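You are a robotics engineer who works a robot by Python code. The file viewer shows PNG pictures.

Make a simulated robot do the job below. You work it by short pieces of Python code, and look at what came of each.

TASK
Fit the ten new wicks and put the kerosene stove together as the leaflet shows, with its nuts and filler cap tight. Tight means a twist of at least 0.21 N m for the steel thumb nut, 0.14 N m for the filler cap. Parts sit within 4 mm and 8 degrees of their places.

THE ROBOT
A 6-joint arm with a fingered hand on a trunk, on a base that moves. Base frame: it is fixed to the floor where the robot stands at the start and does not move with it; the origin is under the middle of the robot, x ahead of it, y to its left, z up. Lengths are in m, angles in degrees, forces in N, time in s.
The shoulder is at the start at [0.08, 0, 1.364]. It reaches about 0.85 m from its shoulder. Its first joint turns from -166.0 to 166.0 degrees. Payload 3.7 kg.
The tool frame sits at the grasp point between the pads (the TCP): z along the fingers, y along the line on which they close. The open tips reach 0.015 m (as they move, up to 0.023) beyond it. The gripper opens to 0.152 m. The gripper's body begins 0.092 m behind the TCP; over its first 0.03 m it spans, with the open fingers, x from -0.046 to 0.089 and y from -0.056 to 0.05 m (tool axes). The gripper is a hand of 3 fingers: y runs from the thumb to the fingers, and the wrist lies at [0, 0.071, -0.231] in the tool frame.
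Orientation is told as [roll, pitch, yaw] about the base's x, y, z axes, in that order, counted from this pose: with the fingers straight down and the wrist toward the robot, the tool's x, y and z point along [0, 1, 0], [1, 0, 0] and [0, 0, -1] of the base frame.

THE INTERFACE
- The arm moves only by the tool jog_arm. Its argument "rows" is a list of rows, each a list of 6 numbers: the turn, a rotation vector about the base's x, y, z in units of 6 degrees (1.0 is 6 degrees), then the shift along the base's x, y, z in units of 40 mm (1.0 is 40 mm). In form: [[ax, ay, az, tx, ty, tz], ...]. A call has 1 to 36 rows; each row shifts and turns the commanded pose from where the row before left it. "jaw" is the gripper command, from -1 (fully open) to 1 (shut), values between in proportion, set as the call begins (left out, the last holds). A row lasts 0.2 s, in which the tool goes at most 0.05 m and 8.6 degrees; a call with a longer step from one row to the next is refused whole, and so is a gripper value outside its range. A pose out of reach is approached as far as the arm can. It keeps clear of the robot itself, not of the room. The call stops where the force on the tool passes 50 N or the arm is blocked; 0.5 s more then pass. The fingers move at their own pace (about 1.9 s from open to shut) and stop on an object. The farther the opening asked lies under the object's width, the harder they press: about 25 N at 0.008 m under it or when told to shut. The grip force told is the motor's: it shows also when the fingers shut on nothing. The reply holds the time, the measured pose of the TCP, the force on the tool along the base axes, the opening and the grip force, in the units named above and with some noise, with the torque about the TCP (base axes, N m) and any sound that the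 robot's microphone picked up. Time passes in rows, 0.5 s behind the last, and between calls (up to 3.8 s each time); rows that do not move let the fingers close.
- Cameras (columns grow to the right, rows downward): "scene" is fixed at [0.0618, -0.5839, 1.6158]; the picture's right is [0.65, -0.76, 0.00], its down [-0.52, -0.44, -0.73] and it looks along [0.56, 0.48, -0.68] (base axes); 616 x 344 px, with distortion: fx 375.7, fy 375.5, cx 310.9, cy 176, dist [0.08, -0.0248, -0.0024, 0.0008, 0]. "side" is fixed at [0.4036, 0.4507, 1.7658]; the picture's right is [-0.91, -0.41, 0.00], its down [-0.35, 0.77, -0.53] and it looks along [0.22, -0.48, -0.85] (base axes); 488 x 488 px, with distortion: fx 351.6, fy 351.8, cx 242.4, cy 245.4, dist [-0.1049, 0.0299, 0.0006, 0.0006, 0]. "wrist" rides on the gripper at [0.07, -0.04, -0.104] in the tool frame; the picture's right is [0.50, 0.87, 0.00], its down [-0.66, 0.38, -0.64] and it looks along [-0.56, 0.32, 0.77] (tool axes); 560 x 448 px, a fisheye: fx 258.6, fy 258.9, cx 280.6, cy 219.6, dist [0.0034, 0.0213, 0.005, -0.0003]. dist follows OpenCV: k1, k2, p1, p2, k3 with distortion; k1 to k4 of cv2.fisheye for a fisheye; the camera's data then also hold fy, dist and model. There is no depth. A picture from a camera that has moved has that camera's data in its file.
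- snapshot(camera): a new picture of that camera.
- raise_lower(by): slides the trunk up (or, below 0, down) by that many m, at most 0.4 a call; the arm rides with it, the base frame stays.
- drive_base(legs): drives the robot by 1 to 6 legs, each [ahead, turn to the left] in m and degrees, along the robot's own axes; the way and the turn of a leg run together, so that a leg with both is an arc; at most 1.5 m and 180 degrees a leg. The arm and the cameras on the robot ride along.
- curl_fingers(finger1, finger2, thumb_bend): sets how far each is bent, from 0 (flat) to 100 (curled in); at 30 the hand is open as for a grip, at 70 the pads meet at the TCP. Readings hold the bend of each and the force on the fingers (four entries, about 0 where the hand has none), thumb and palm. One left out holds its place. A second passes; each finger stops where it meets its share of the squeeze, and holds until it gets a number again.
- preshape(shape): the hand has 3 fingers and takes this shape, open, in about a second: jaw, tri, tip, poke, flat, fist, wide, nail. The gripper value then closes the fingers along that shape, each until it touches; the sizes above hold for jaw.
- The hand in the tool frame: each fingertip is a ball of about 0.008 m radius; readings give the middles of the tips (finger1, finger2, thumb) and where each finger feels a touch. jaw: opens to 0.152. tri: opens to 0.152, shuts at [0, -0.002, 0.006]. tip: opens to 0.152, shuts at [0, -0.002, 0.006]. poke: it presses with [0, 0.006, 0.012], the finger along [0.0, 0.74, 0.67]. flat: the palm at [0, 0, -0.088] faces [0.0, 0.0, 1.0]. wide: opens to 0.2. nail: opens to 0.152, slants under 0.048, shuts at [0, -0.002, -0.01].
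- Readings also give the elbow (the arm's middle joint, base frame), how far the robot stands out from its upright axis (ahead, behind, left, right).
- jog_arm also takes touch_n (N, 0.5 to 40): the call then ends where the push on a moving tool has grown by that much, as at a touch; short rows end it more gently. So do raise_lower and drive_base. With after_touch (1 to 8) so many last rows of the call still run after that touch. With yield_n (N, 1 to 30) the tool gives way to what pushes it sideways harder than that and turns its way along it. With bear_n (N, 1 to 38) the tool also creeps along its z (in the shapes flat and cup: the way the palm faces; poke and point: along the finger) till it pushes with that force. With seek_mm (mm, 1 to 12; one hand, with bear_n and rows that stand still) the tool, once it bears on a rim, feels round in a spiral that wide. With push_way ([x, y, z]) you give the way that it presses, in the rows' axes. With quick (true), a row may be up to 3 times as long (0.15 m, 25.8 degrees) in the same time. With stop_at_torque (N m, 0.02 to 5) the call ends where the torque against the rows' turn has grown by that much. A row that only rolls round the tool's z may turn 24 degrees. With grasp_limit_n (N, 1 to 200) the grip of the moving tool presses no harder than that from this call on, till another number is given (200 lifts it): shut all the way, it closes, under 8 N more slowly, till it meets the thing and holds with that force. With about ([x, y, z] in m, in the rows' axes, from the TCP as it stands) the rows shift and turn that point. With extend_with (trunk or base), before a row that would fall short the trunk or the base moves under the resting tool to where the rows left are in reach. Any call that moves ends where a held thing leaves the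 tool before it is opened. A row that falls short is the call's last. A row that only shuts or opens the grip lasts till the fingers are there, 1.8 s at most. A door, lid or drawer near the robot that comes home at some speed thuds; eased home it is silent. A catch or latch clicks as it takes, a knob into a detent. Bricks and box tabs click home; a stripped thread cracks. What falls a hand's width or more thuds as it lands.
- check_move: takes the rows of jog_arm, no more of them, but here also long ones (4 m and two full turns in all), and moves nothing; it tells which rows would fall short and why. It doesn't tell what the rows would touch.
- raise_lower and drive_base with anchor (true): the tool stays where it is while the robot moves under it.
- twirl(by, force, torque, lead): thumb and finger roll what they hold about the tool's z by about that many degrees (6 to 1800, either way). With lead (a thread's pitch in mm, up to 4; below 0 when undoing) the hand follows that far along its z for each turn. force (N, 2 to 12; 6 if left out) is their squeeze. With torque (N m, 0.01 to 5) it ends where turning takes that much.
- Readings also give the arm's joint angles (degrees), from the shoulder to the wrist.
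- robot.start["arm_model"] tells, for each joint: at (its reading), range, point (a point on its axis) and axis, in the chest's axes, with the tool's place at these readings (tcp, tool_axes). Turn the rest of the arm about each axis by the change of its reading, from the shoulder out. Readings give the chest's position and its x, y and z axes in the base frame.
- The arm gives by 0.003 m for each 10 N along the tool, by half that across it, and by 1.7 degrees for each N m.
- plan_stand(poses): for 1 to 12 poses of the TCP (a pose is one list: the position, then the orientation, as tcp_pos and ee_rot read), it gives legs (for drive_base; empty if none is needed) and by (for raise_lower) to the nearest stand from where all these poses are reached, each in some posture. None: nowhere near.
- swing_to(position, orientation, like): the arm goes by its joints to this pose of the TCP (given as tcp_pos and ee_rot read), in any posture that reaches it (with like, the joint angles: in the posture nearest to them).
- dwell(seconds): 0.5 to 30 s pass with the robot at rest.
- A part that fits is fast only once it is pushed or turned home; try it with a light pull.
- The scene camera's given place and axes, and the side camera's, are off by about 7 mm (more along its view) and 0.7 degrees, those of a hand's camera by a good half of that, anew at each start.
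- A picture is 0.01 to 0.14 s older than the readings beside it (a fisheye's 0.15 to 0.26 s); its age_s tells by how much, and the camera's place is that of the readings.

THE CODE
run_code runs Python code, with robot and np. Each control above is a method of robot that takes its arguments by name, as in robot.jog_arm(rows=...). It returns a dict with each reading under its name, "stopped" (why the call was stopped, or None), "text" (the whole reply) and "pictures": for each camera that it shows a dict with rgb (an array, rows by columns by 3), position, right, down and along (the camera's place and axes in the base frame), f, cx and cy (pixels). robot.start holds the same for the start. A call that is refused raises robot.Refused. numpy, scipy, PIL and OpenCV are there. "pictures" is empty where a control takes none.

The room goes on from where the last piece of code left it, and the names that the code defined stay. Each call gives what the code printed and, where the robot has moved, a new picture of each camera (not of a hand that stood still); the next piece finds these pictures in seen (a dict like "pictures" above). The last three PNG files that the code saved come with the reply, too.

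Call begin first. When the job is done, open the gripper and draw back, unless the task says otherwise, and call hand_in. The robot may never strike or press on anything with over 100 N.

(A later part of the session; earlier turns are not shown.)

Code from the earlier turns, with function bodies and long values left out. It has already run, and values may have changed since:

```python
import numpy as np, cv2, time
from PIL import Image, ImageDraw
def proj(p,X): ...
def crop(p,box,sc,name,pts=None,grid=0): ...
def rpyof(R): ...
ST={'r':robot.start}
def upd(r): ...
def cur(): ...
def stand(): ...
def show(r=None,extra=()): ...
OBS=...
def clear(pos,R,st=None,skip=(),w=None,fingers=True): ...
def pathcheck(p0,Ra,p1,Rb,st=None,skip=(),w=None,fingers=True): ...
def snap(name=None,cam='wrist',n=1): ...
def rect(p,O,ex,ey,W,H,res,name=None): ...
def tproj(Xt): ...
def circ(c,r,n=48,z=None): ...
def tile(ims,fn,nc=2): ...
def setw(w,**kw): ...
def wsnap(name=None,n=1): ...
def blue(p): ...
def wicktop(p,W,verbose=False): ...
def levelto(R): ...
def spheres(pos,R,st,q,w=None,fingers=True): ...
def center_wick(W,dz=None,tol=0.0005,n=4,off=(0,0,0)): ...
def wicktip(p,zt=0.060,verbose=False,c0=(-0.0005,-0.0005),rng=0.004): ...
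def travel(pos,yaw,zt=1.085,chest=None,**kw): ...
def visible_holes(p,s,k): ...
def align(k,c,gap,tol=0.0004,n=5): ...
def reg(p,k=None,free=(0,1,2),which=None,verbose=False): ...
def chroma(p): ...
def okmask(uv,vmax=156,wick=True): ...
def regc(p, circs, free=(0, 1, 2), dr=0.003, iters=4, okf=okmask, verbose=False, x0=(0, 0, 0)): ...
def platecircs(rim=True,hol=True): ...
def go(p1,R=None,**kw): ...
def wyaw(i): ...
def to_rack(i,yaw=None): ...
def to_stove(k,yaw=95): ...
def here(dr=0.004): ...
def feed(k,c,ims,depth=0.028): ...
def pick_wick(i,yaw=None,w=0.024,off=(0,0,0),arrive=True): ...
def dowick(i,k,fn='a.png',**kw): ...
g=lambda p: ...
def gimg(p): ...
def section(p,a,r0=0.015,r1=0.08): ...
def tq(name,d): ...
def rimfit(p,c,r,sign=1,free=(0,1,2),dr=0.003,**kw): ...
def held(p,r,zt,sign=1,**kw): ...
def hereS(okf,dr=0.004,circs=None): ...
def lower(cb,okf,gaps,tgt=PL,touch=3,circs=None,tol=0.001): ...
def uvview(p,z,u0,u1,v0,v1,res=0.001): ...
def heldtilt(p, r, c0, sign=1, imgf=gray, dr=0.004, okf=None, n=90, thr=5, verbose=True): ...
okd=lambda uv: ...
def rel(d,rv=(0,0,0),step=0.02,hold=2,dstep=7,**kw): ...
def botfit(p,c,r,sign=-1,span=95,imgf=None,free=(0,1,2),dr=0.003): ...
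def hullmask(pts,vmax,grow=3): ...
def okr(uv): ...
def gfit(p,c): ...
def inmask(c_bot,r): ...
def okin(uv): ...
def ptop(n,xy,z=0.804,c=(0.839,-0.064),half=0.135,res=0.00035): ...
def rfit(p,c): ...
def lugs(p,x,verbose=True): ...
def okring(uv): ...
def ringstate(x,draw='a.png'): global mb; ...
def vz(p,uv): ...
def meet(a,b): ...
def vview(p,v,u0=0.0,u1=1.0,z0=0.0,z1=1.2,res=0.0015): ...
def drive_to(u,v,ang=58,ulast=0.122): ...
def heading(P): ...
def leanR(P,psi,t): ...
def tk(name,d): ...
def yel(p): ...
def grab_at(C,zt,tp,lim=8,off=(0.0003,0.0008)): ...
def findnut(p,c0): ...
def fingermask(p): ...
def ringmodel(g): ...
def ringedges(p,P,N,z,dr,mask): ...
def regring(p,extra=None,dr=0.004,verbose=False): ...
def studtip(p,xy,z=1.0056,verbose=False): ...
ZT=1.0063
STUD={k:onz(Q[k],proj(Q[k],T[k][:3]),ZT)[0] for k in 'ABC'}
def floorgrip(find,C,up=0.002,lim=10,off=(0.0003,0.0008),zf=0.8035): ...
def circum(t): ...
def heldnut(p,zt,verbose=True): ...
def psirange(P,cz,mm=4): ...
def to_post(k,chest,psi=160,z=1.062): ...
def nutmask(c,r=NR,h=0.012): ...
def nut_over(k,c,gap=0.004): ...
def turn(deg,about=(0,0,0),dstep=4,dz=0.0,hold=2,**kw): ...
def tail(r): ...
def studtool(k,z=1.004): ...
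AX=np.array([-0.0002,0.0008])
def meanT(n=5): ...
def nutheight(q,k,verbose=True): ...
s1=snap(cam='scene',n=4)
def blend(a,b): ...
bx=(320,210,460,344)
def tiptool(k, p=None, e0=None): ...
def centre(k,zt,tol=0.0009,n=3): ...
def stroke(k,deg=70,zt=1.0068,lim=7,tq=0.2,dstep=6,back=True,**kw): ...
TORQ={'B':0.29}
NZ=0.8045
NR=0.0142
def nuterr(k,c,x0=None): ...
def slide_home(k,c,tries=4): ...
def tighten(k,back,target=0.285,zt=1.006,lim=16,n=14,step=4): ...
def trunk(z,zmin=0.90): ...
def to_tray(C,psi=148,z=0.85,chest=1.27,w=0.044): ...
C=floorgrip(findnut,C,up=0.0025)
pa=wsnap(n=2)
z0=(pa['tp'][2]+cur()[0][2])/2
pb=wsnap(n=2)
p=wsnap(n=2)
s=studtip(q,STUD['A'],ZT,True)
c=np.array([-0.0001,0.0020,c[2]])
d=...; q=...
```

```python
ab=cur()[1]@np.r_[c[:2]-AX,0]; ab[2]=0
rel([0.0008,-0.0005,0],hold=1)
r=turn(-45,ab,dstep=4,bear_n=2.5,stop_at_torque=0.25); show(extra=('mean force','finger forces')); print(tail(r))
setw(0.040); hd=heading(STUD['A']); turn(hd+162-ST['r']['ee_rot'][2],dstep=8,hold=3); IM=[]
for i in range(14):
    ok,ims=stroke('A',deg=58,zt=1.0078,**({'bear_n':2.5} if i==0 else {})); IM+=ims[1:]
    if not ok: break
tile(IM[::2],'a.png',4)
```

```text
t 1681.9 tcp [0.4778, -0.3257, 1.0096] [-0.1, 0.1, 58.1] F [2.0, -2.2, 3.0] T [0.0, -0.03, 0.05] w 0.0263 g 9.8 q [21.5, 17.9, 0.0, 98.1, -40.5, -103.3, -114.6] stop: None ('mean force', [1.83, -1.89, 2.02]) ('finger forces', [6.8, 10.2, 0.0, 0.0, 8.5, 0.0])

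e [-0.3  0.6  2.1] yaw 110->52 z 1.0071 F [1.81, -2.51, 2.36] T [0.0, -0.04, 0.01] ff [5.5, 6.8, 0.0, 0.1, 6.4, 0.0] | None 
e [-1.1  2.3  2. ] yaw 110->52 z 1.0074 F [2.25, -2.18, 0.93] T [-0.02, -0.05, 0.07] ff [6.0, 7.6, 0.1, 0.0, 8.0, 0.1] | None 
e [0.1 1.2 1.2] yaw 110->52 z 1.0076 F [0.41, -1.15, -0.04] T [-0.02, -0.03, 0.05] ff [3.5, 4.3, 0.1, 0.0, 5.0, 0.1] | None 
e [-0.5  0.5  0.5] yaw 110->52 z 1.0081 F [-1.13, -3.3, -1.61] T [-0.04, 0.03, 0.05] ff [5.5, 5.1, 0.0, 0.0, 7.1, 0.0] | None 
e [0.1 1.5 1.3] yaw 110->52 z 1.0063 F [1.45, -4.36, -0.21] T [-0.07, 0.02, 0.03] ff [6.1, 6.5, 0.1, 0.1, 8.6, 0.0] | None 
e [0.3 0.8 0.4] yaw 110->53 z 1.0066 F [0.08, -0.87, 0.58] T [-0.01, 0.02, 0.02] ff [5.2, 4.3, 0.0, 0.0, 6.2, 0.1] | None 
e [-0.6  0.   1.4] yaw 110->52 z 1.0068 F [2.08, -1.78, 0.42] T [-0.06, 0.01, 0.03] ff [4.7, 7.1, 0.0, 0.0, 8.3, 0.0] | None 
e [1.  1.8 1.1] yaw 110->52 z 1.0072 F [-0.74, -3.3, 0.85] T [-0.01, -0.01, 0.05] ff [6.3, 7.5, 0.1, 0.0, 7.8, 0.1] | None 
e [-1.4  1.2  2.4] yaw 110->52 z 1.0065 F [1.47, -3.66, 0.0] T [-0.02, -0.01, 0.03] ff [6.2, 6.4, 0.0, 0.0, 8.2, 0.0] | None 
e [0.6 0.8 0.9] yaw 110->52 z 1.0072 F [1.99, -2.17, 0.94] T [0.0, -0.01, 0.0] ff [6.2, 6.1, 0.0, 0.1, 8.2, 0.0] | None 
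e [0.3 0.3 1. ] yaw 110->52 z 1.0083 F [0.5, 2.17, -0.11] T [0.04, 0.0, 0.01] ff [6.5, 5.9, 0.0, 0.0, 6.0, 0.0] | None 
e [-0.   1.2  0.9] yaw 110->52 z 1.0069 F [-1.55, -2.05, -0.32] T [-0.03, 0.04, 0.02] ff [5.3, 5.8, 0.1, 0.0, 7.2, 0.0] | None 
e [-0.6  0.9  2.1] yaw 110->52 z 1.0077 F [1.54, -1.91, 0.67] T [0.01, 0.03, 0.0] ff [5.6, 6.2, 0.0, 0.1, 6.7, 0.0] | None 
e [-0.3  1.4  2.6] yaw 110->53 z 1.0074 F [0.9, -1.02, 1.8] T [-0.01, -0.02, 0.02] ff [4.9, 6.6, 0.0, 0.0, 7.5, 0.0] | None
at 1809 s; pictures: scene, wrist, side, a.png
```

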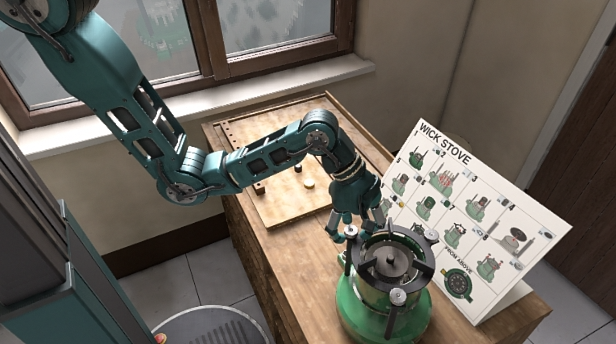

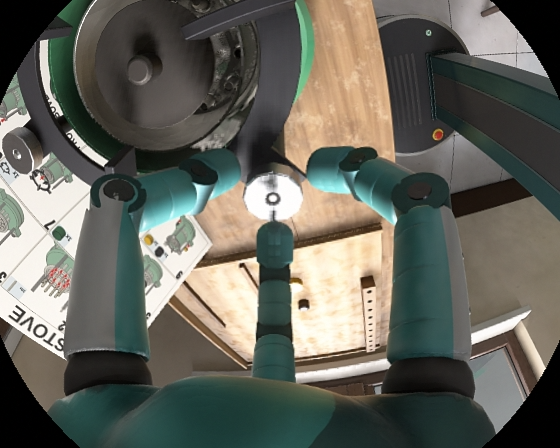

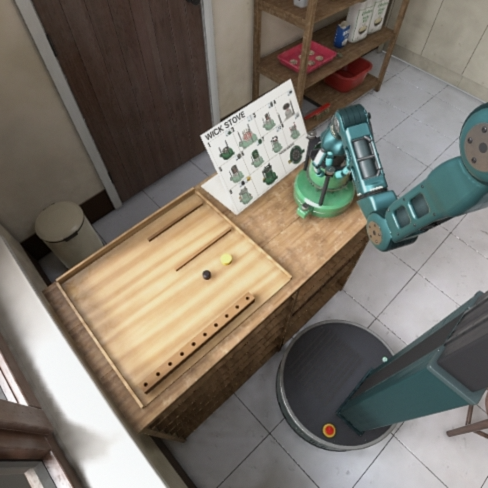

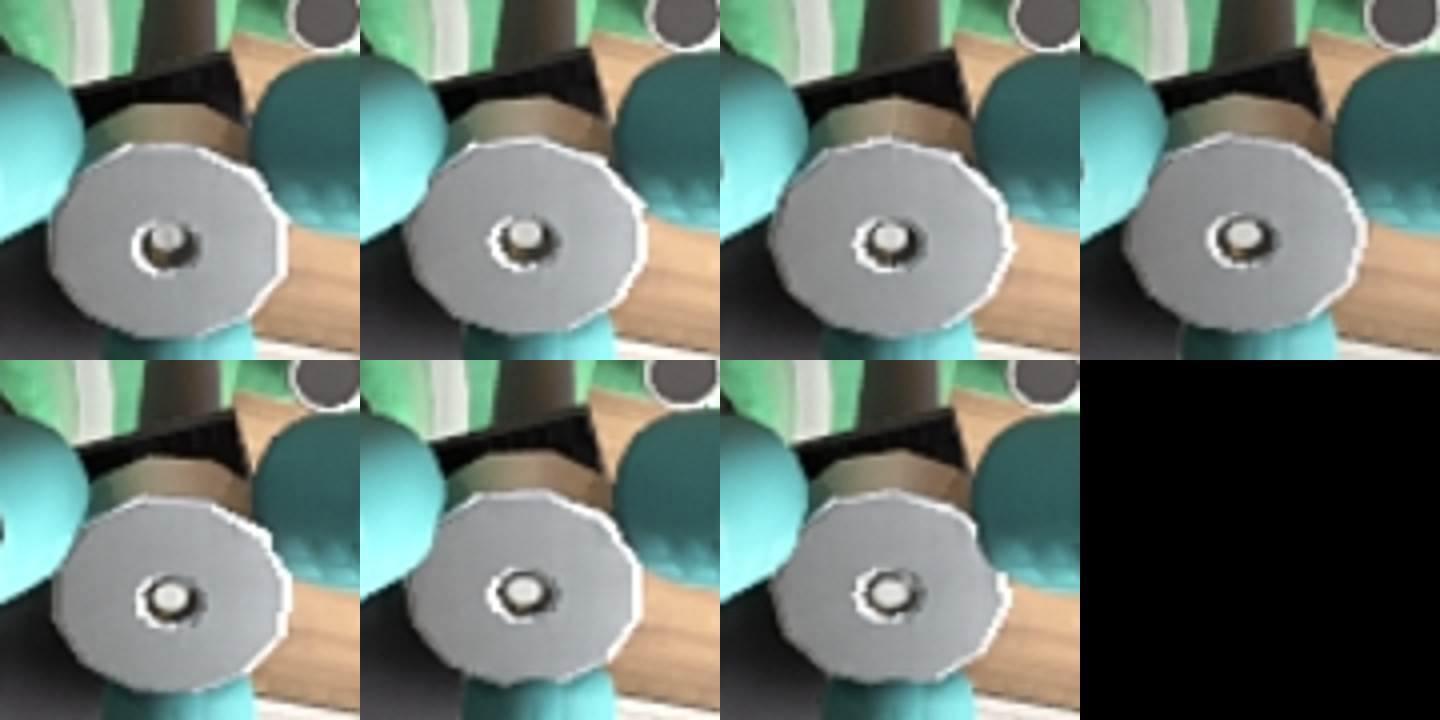

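```python
IM=[]
for i in range(16):
    ok,ims=stroke('A',deg=58,zt=1.0065); IM+=ims[1:]
    if not ok: break
tile(IM[::-1][::2][::-1],'a.png',4)
```

```text
e [ 0.6 -0.1 -0.6] yaw 110->52 z 1.0073 F [-0.78, -0.34, -0.75] T [0.0, -0.01, 0.0] ff [5.5, 5.9, 0.1, 0.0, 6.7, 0.0] | None 
e [-0.  0.  0.] yaw 110->52 z 1.0066 F [-0.34, -3.03, 0.01] T [-0.05, -0.04, 0.02] ff [5.0, 7.2, 0.1, 0.1, 6.1, 0.1] | None 
e [-0.3  1.2  1.2] yaw 110->52 z 1.0057 F [1.17, -2.18, 0.7] T [-0.02, 0.0, -0.01] ff [5.8, 6.1, 0.0, 0.0, 7.2, 0.1] | None 
e [0.1 1.5 0.3] yaw 110->52 z 1.0068 F [2.34, -0.89, -0.32] T [-0.01, -0.04, 0.01] ff [4.6, 6.4, 0.1, 0.1, 5.5, 0.0] | None 
e [ 0.6  0.8 -0.8] yaw 111->53 z 1.0054 F [2.69, -0.71, 0.48] T [-0.01, -0.01, 0.02] ff [4.4, 6.6, 0.0, 0.0, 5.6, 0.1] | None 
e [-0.6  0.3  0.1] yaw 111->53 z 1.0072 F [0.11, -0.4, -0.21] T [0.03, -0.02, 0.01] ff [4.6, 6.5, 0.1, 0.0, 5.3, 0.1] | None 
e [-0.2  0.2  0.6] yaw 111->53 z 1.0064 F [2.93, -0.47, 0.81] T [0.01, 0.0, 0.06] ff [6.4, 6.3, 0.1, 0.0, 7.1, 0.0] | None 
e [-0.   1.4 -0.1] yaw 111->53 z 1.0061 F [0.36, -0.96, 0.44] T [-0.01, 0.01, 0.04] ff [5.9, 6.2, 0.0, 0.0, 8.1, 0.0] | None 
e [-0.6  1.4  1. ] yaw 110->53 z 1.0082 F [-0.42, -0.36, 0.59] T [-0.02, -0.02, 0.02] ff [4.1, 3.7, 0.0, 0.0, 4.4, 0.0] | None 
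e [-0.2  0.3  0.1] yaw 110->53 z 1.0075 F [-0.15, 1.15, 0.17] T [-0.03, -0.01, 0.06] ff [4.8, 4.9, 0.1, 0.0, 3.7, 0.0] | None 
e [0.4 0.5 0. ] yaw 110->52 z 1.0053 F [3.51, -1.3, -0.05] T [0.02, -0.01, 0.05] ff [5.6, 6.6, 0.0, 0.1, 6.1, 0.1] | None 
e [ 0.4  0.2 -0.9] yaw 110->52 z 1.0064 F [2.43, -3.68, -0.17] T [-0.01, 0.01, 0.14] ff [4.5, 6.0, 0.1, 0.0, 7.6, 0.0] | None
at 1912 s; pictures: scene, wrist, side, a.png
```

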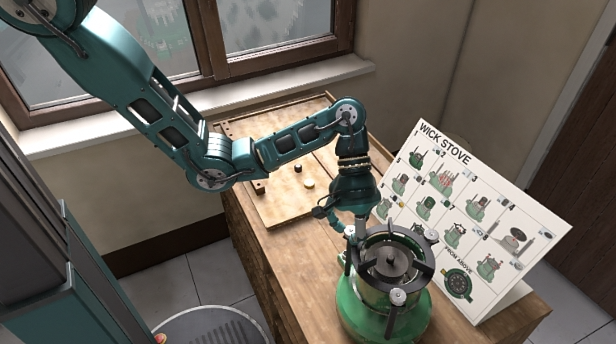

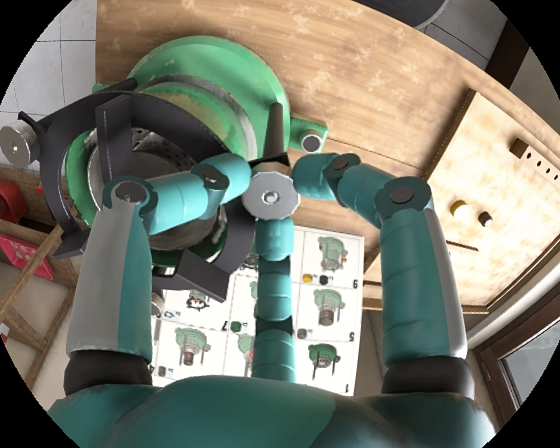

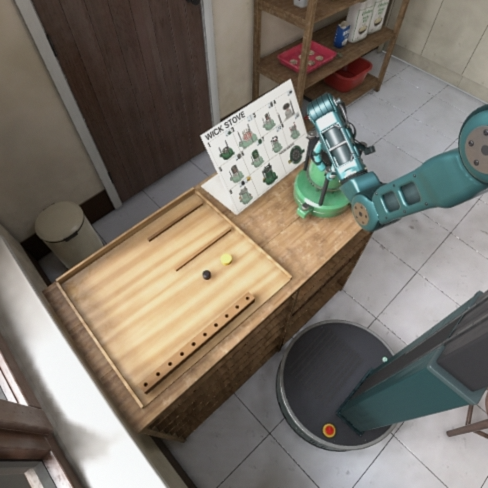

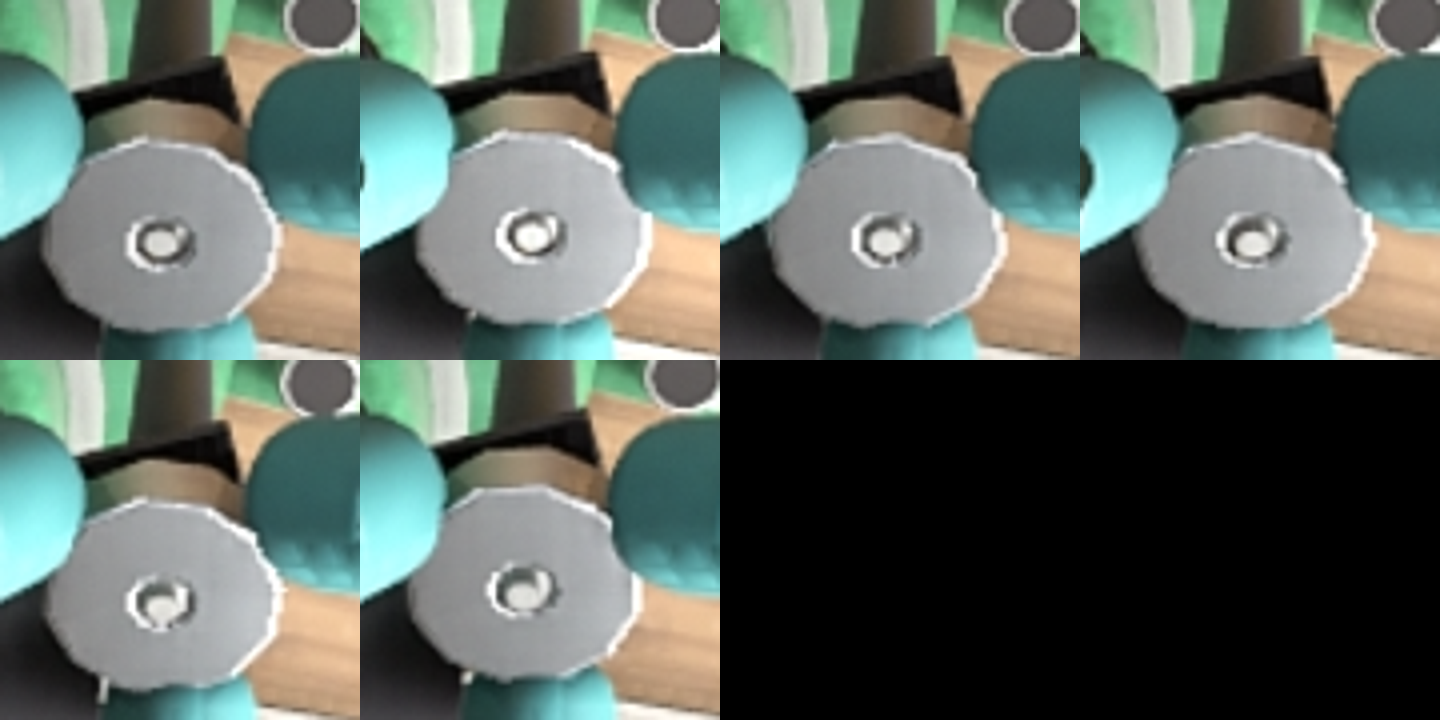

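```python
TORQ['A'],IM=tighten('A',58,n=14); tile(IM,'a.png',5)
```

```text
zero [-0.21   -0.0975  0.025 ] [ 0.005   0.0075 -0.0225]
[0.6    1.1    0.8637] [13.4, 14.6, 0.0, 0.0, 14.7, 0.1]
106.3 [ 1.4 -1.3  0.3] [-0.05  -0.02   0.145] [11.9, 14.8, 0.0, 0.0, 17.2, 0.0] None 
102.3 [-1.2  1.9  0.4] [0.005 0.    0.145] [13.5, 15.3, 0.0, 0.1, 16.5, 0.0] None 
98.5 [-0.3  0.3  0.2] [0.015 0.015 0.155] [11.8, 14.5, 0.0, 0.1, 16.6, 0.0] None 
94.5 [ 1.6 -1.6 -0.1] [-0.02  -0.015  0.185] [10.9, 14.2, 0.1, 0.1, 17.3, 0.0] None 
90.3 [0.  0.1 0.1] [-0.02   0.02   0.195] [11.4, 14.2, 0.0, 0.0, 17.6, 0.0] None 
86.7 [ 1.5 -2.5 -0.1] [-0.03   0.005  0.195] [10.4, 13.5, 0.1, 0.0, 18.5, 0.1] None 
82.4 [ 1.3 -1.9  0. ] [-0.035  0.015  0.21 ] [10.3, 13.5, 0.1, 0.0, 17.9, 0.0] None 
78.5 [ 1.3 -1.3  0.3] [0.    0.015 0.22 ] [10.3, 13.9, 0.0, 0.0, 18.0, 0.0] None 
74.9 [ 2.3 -0.8  0.2] [-0.025 -0.03   0.215] [10.6, 14.2, 0.0, 0.0, 17.8, 0.1] None 
70.5 [ 1.8 -2.   0.3] [ 0.003 -0.017  0.245] [10.1, 13.4, 0.0, 0.0, 17.7, 0.0] None 
66.8 [ 2.6 -1.8 -0.2] [ 0.005 -0.008  0.26 ] [10.4, 13.8, 0.0, 0.1, 18.1, 0.0] None 
62.8 [ 2.6 -3.5  0.1] [0.008 0.    0.262] [10.7, 13.7, 0.0, 0.0, 18.5, 0.0] None 
58.5 [ 2.  -6.   0.2] [ 0.035 -0.03   0.175] [12.4, 11.1, 0.0, 0.0, 15.7, 0.0] None 
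54.5 [ 2.7 -5.6 -0.2] [-0.025 -0.035  0.225] [13.6, 11.8, 0.0, 0.0, 15.9, 0.0] None
at 1965 s; pictures: scene, wrist, side, a.png
```

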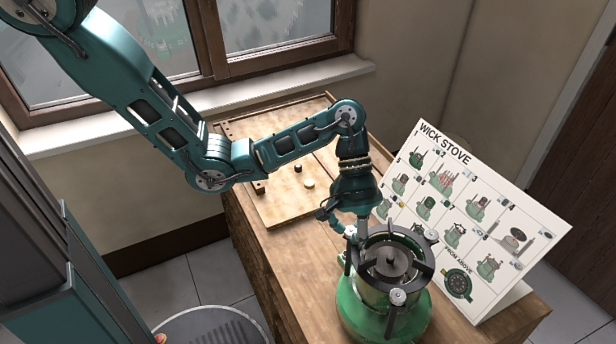

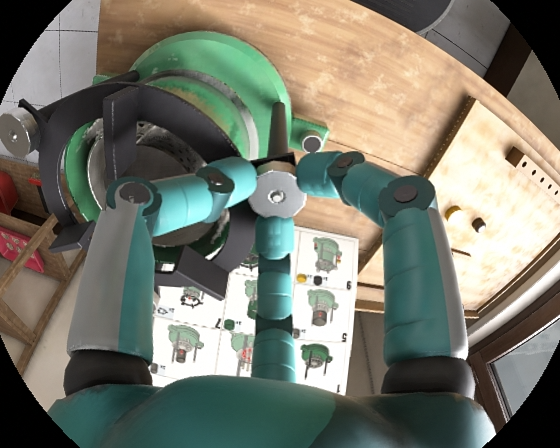

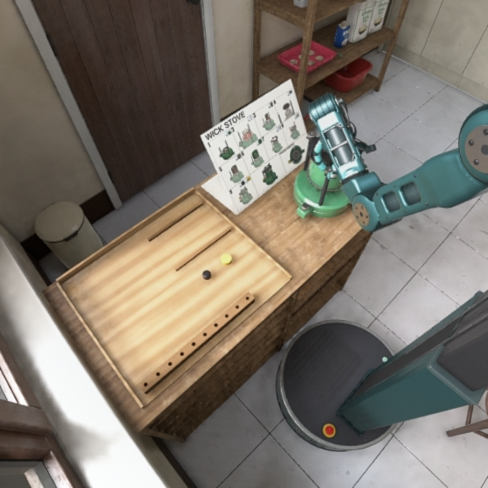

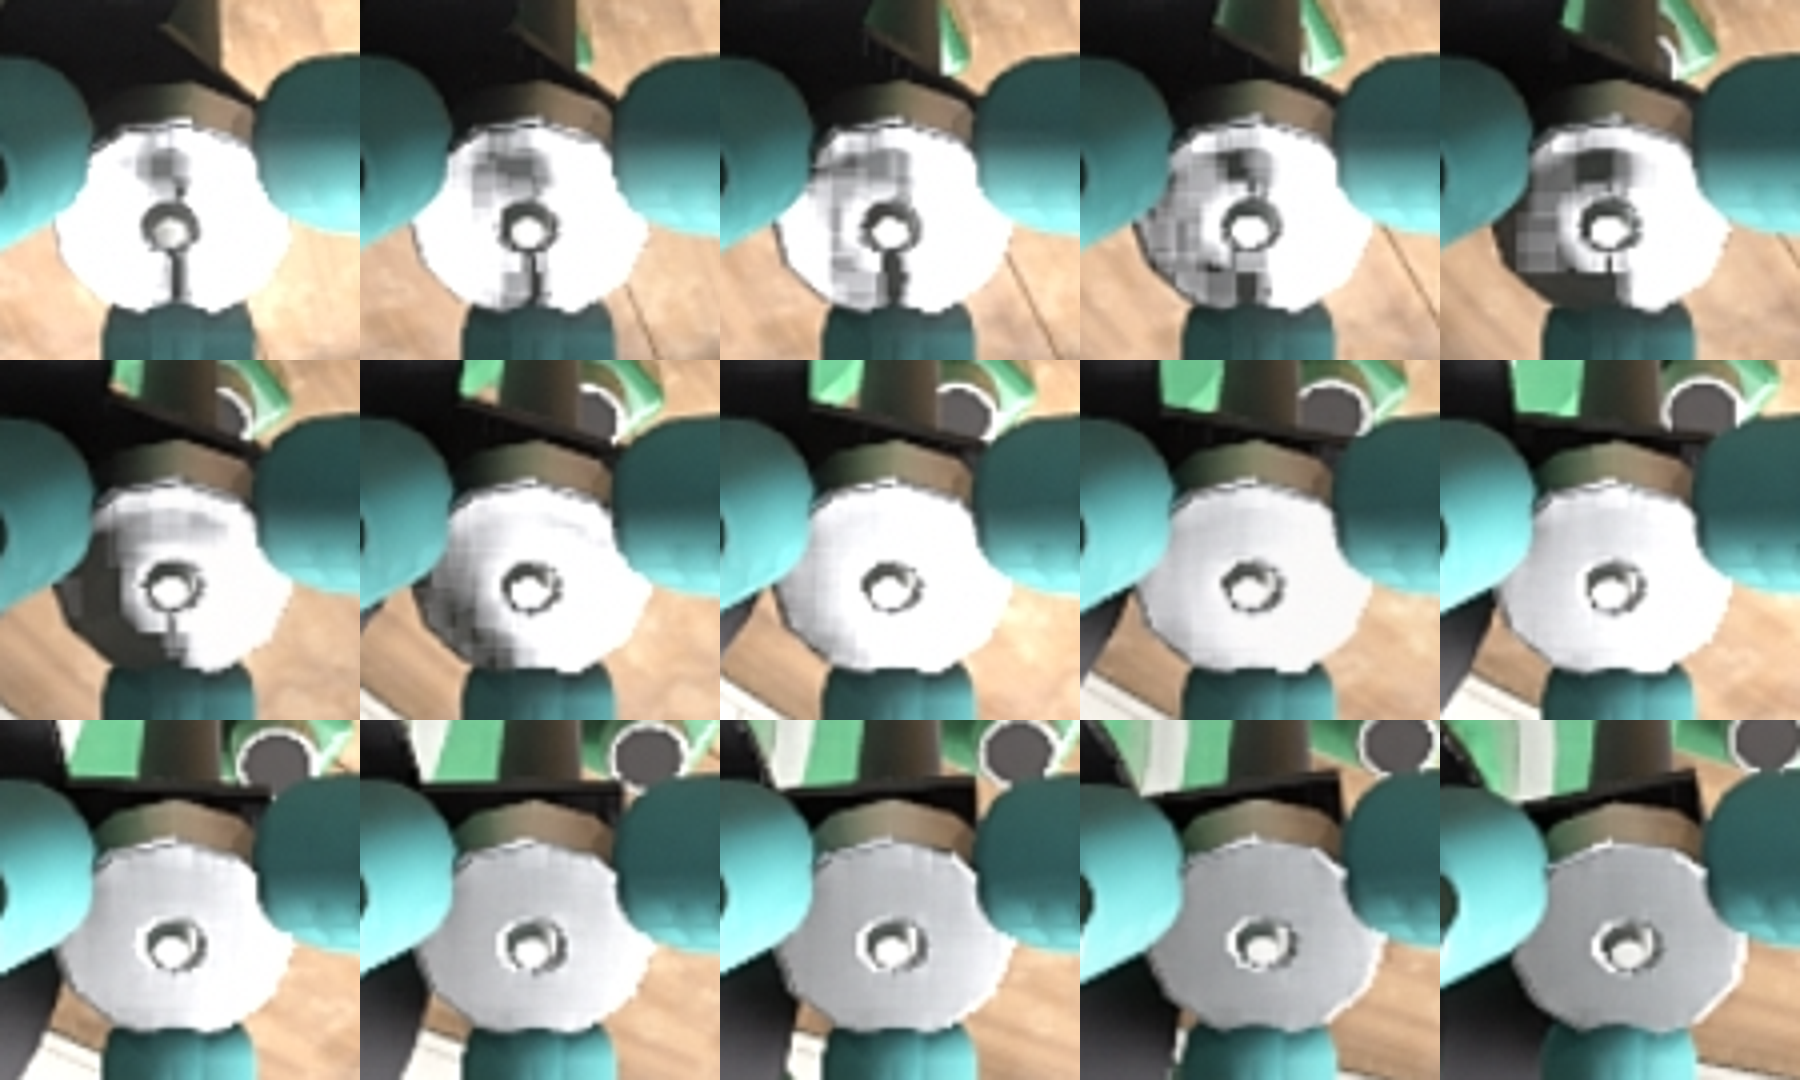

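```python
TORQ['A'],IM=tighten('A',50,n=8,lim=19,step=3,target=0.28); tile(IM,'a.png',5); print(TORQ)
s2=snap(cam='scene',n=4); crop(blend(s1,s2),bx,6,'b.png')
```

```text
zero [-0.16  0.01  0.08] [-0.015  -0.0025  0.    ]
[-0.15    0.65   -0.9823] [11.2, 11.7, 0.0, 0.0, 12.5, 0.0]
101.4 [ 0.7 -0.8 -0.2] [-0.03  0.02  0.09] [18.3, 15.4, 0.0, 0.0, 18.3, 0.1] None 
98.3 [ 1.5 -1.7 -0.1] [-0.01   0.015  0.2  ] [18.7, 14.7, 0.1, 0.1, 18.2, 0.0] None 
95.5 [ 2.  -1.4 -0.3] [0.002 0.012 0.263] [19.2, 14.4, 0.0, 0.0, 16.8, 0.0] None 
92.5 [ 1.8 -1.8  0.6] [-0.008 -0.008  0.293] [19.1, 14.1, 0.1, 0.0, 17.1, 0.0] None 
{'B': 0.29, 'C': np.float64(0.2833333333333334), 'A': np.float64(0.29333333333333333)}
at 1989 s; pictures: scene, wrist, side, a.png, b.png
```

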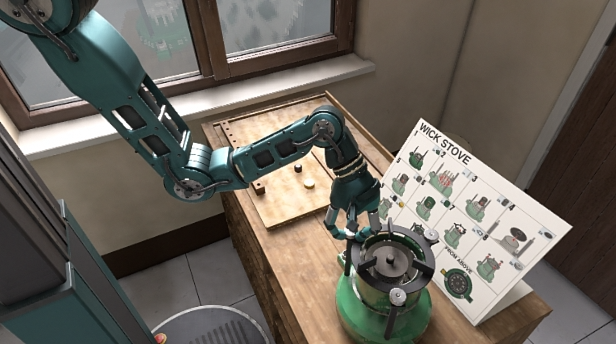

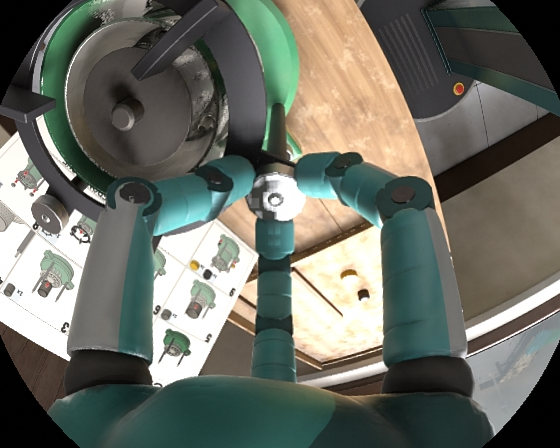

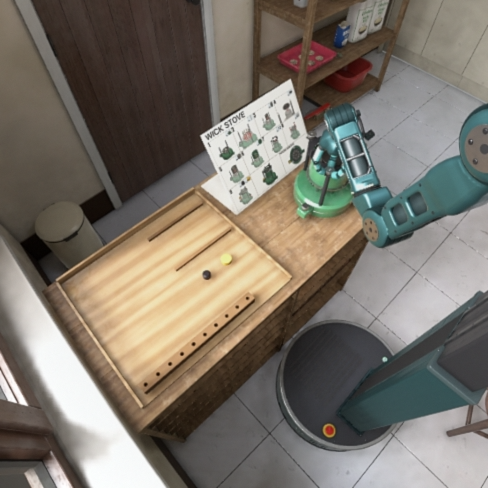

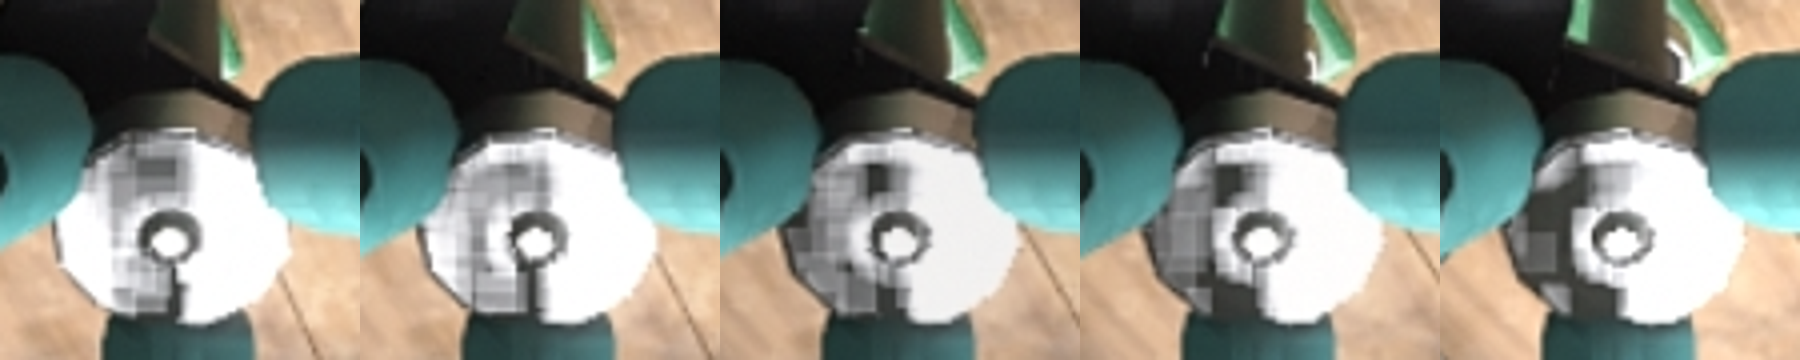

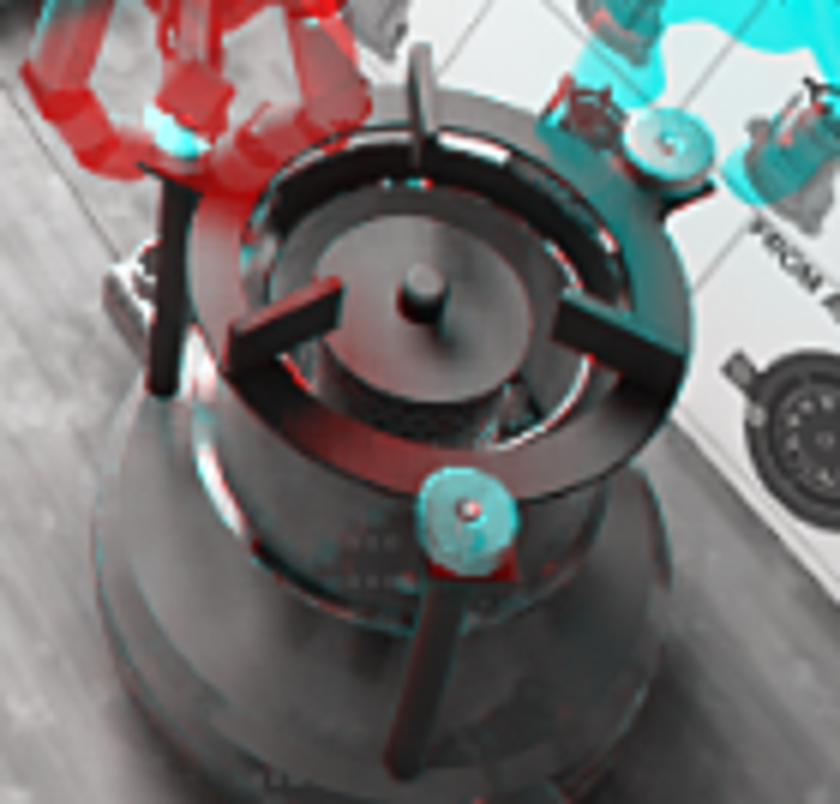

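```python
setw(0.04); rel([0,0,0.05],step=0.012); p=wsnap('nutA_done',n=2)
OBS['pA']=(STUD['A'][0],STUD['A'][1],0.015,1.007)
go(np.r_[STUD['A'][:2],1.10],[0,0,100],hold=0); setw(0.034)
sc=robot.start['pictures']['scene']; PALM=np.array([0.40,-0.38,1.29]); vd=PALM-sc['position']; vd/=np.linalg.norm(vd)
zt=np.array([0.45,-0.80,-0.25]); zt-=vd*(zt@vd); zt/=np.linalg.norm(zt); print(vd,zt)
def Rview(a):
    # tool azimuth a points at the camera
    e1=-vd; e2=np.cross(zt,e1); x=e1*np.cos(np.radians(a))-e2*np.sin(np.radians(a)); return np.c_[x,np.cross(zt,x),zt]
for a in range(0,360,30):
    R=Rview(a); print(a,rpyof(R).round(),clear(PALM+zt*0.11,R))
show()
```

```text
[ 0.6606  0.3983 -0.6364] [ 0.3814 -0.9082 -0.1725]
0 [  75.   49. -169.] (np.float64(24.23636459446341), 0.2033183342242567, 'fin157_45:22', array([ 52.8761,   3.3138,   0.    , 122.7636,  70.4749, -32.5346,  82.7298]))
30 [  79.   19. -161.] (np.float64(21.88286518305273), 0.20386039904074588, 'fin157_60:22', array([ 56.7916,   7.3223,   0.    , 125.1171,  62.0147, -56.639 ,  70.6987]))
60 [  80.  -10. -155.] (np.float64(19.18350080425965), 0.21899703573941437, 'fin157_75:22', array([ 57.1446,  12.3476,   0.    , 127.8165,  50.6793, -78.5098,  57.8794]))
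90 [  77.  -40. -149.] (np.float64(16.857909422569747), 0.2179186892255844, 'fin157_45:28', array([ 54.0643,  17.096 ,   0.    , 130.1421,  35.5512, -97.1327,  41.4155]))
120 [  63.  -68. -132.] (np.float64(5.338564493235921), 0.2033183342242567, 'fin157_45:28', array([  48.3886,   20.2573,    0.    ,  131.4371,   14.7158, -109.6614,   18.9278]))
150 [-45. -76. -21.] (np.float64(3.125503476141205), 0.2038603990407459, 'fin157_60:28', array([  41.5795,   20.8765,    0.    ,  131.3173,  -10.4724, -111.8745,   -8.0805]))
180 [-75. -49.  11.] (np.float64(12.037356731434542), 0.18182109447653283, 'fin157_75:12', array([  35.419 ,   18.7988,    0.    ,  129.8189,  -33.3527, -102.9626,  -32.5514]))
210 [-79. -19.  19.] (np.float64(19.61647041015567), 0.17707717017216124, 'fin157_75:12', array([ 31.4357,  14.7146,   0.    , 127.3835, -50.4685, -86.7789, -50.8348]))
240 [-80.  10.  25.] (np.float64(22.30737478551832), 0.19875808282905122, 'fin157_75:12', array([ 30.5751,   9.7632,   0.    , 124.6926, -63.1978, -66.7597, -64.6072]))
270 [-77.  40.  31.] (np.float64(24.54256687631694), 0.20386039904074588, 'fin157_60:16', array([ 33.1929,   5.1688,   0.    , 122.4574, -73.0798, -44.1904, -76.4626]))
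300 [-63.  68.  48.] (np.float64(25.75511705844238), 0.21004044007391615, 'pA:9', array([ 38.9107,   2.0847,   0.    , 121.2449, -78.8543, -19.5203, -90.2087]))
330 [ 45.  76. 159.] (np.float64(25.64389142456899), 0.21356096640111671, 'fin157_75:9', array([ 46.2504,   1.3871,   0.    , 121.3561,  64.0613,  -7.1294, 108.1348]))
t 1993.5 tcp [0.4791, -0.3273, 1.101] [0.0, 0.1, 100.2] F [1.4, -0.7, -0.6] T [0.0, -0.05, 0.02] w 0.0312 g 0.1 q [25.8, 19.5, 0.0, 118.2, -21.2, -101.7, -157.9] stop: None
at 1993 s; pictures: scene, wrist, side
```

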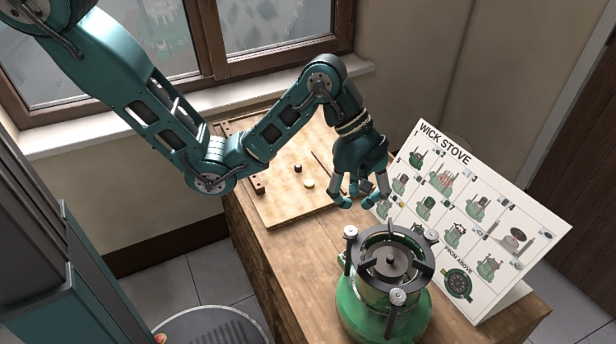

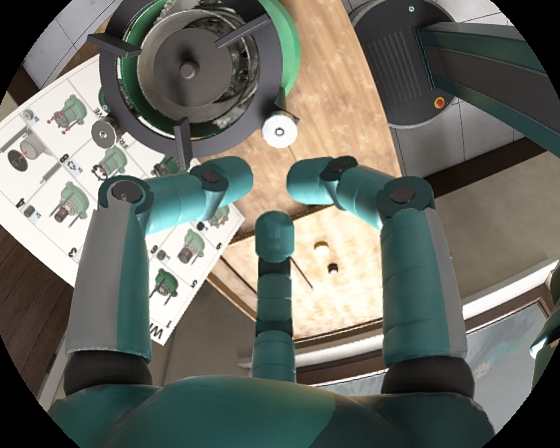

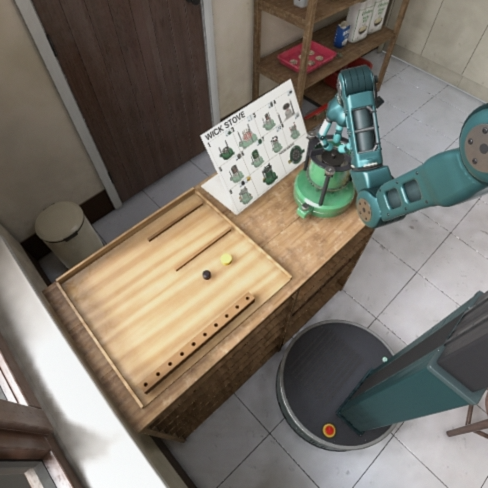

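```python
PV=PALM+zt*0.11; HP={}
go([0.50,-0.40,1.17],leanR([0.5,-0.4],150,20),hold=0)
print(pathcheck(*cur(),PV,Rview(270)))
for a in (270,300,240,210,180):
    go(PV,Rview(a)); s=snap(cam='scene',n=3); s['tp'],s['tR']=cur(); s['tips']=np.array(ST['r']['fingertips']); HP[a]=s
def handview(a,res=0.0005):
    s=HP[a]; R=s['tR']; e=R@[np.cos(np.radians(a+90)),np.sin(np.radians(a+90)),0]
    O=s['tp']+R@[0,0,-0.26]-e*0.12
    im=Image.fromarray(rect(s,O,e,R[:,2],0.24-1e-9,0.29-1e-9,res)); dr=ImageDraw.Draw(im)
    for x in np.arange(-0.1,0.101,0.02):
        for z in np.arange(-0.24,0.021,0.02):
            u,v=(x+0.12)/res,(z+0.26)/res; dr.ellipse([u-1,v-1,u+1,v+1],fill=(255,255,0) if abs(x)<1e-6 or abs(z)<1e-6 else (255,0,0))
    dr.text((5,5),'view %d; right = az %d'%(a,(a+90)%360),fill=(255,255,255)); return im
tile([handview(a) for a in (180,210,240,270,300)],'a.png',3)
```

```text
(np.float64(15.959892085153655), 0.14326636820723698, 'fin157_45:13', np.float64(9.65164836121751))
at 2005 s; pictures: scene, wrist, side, a.png
```

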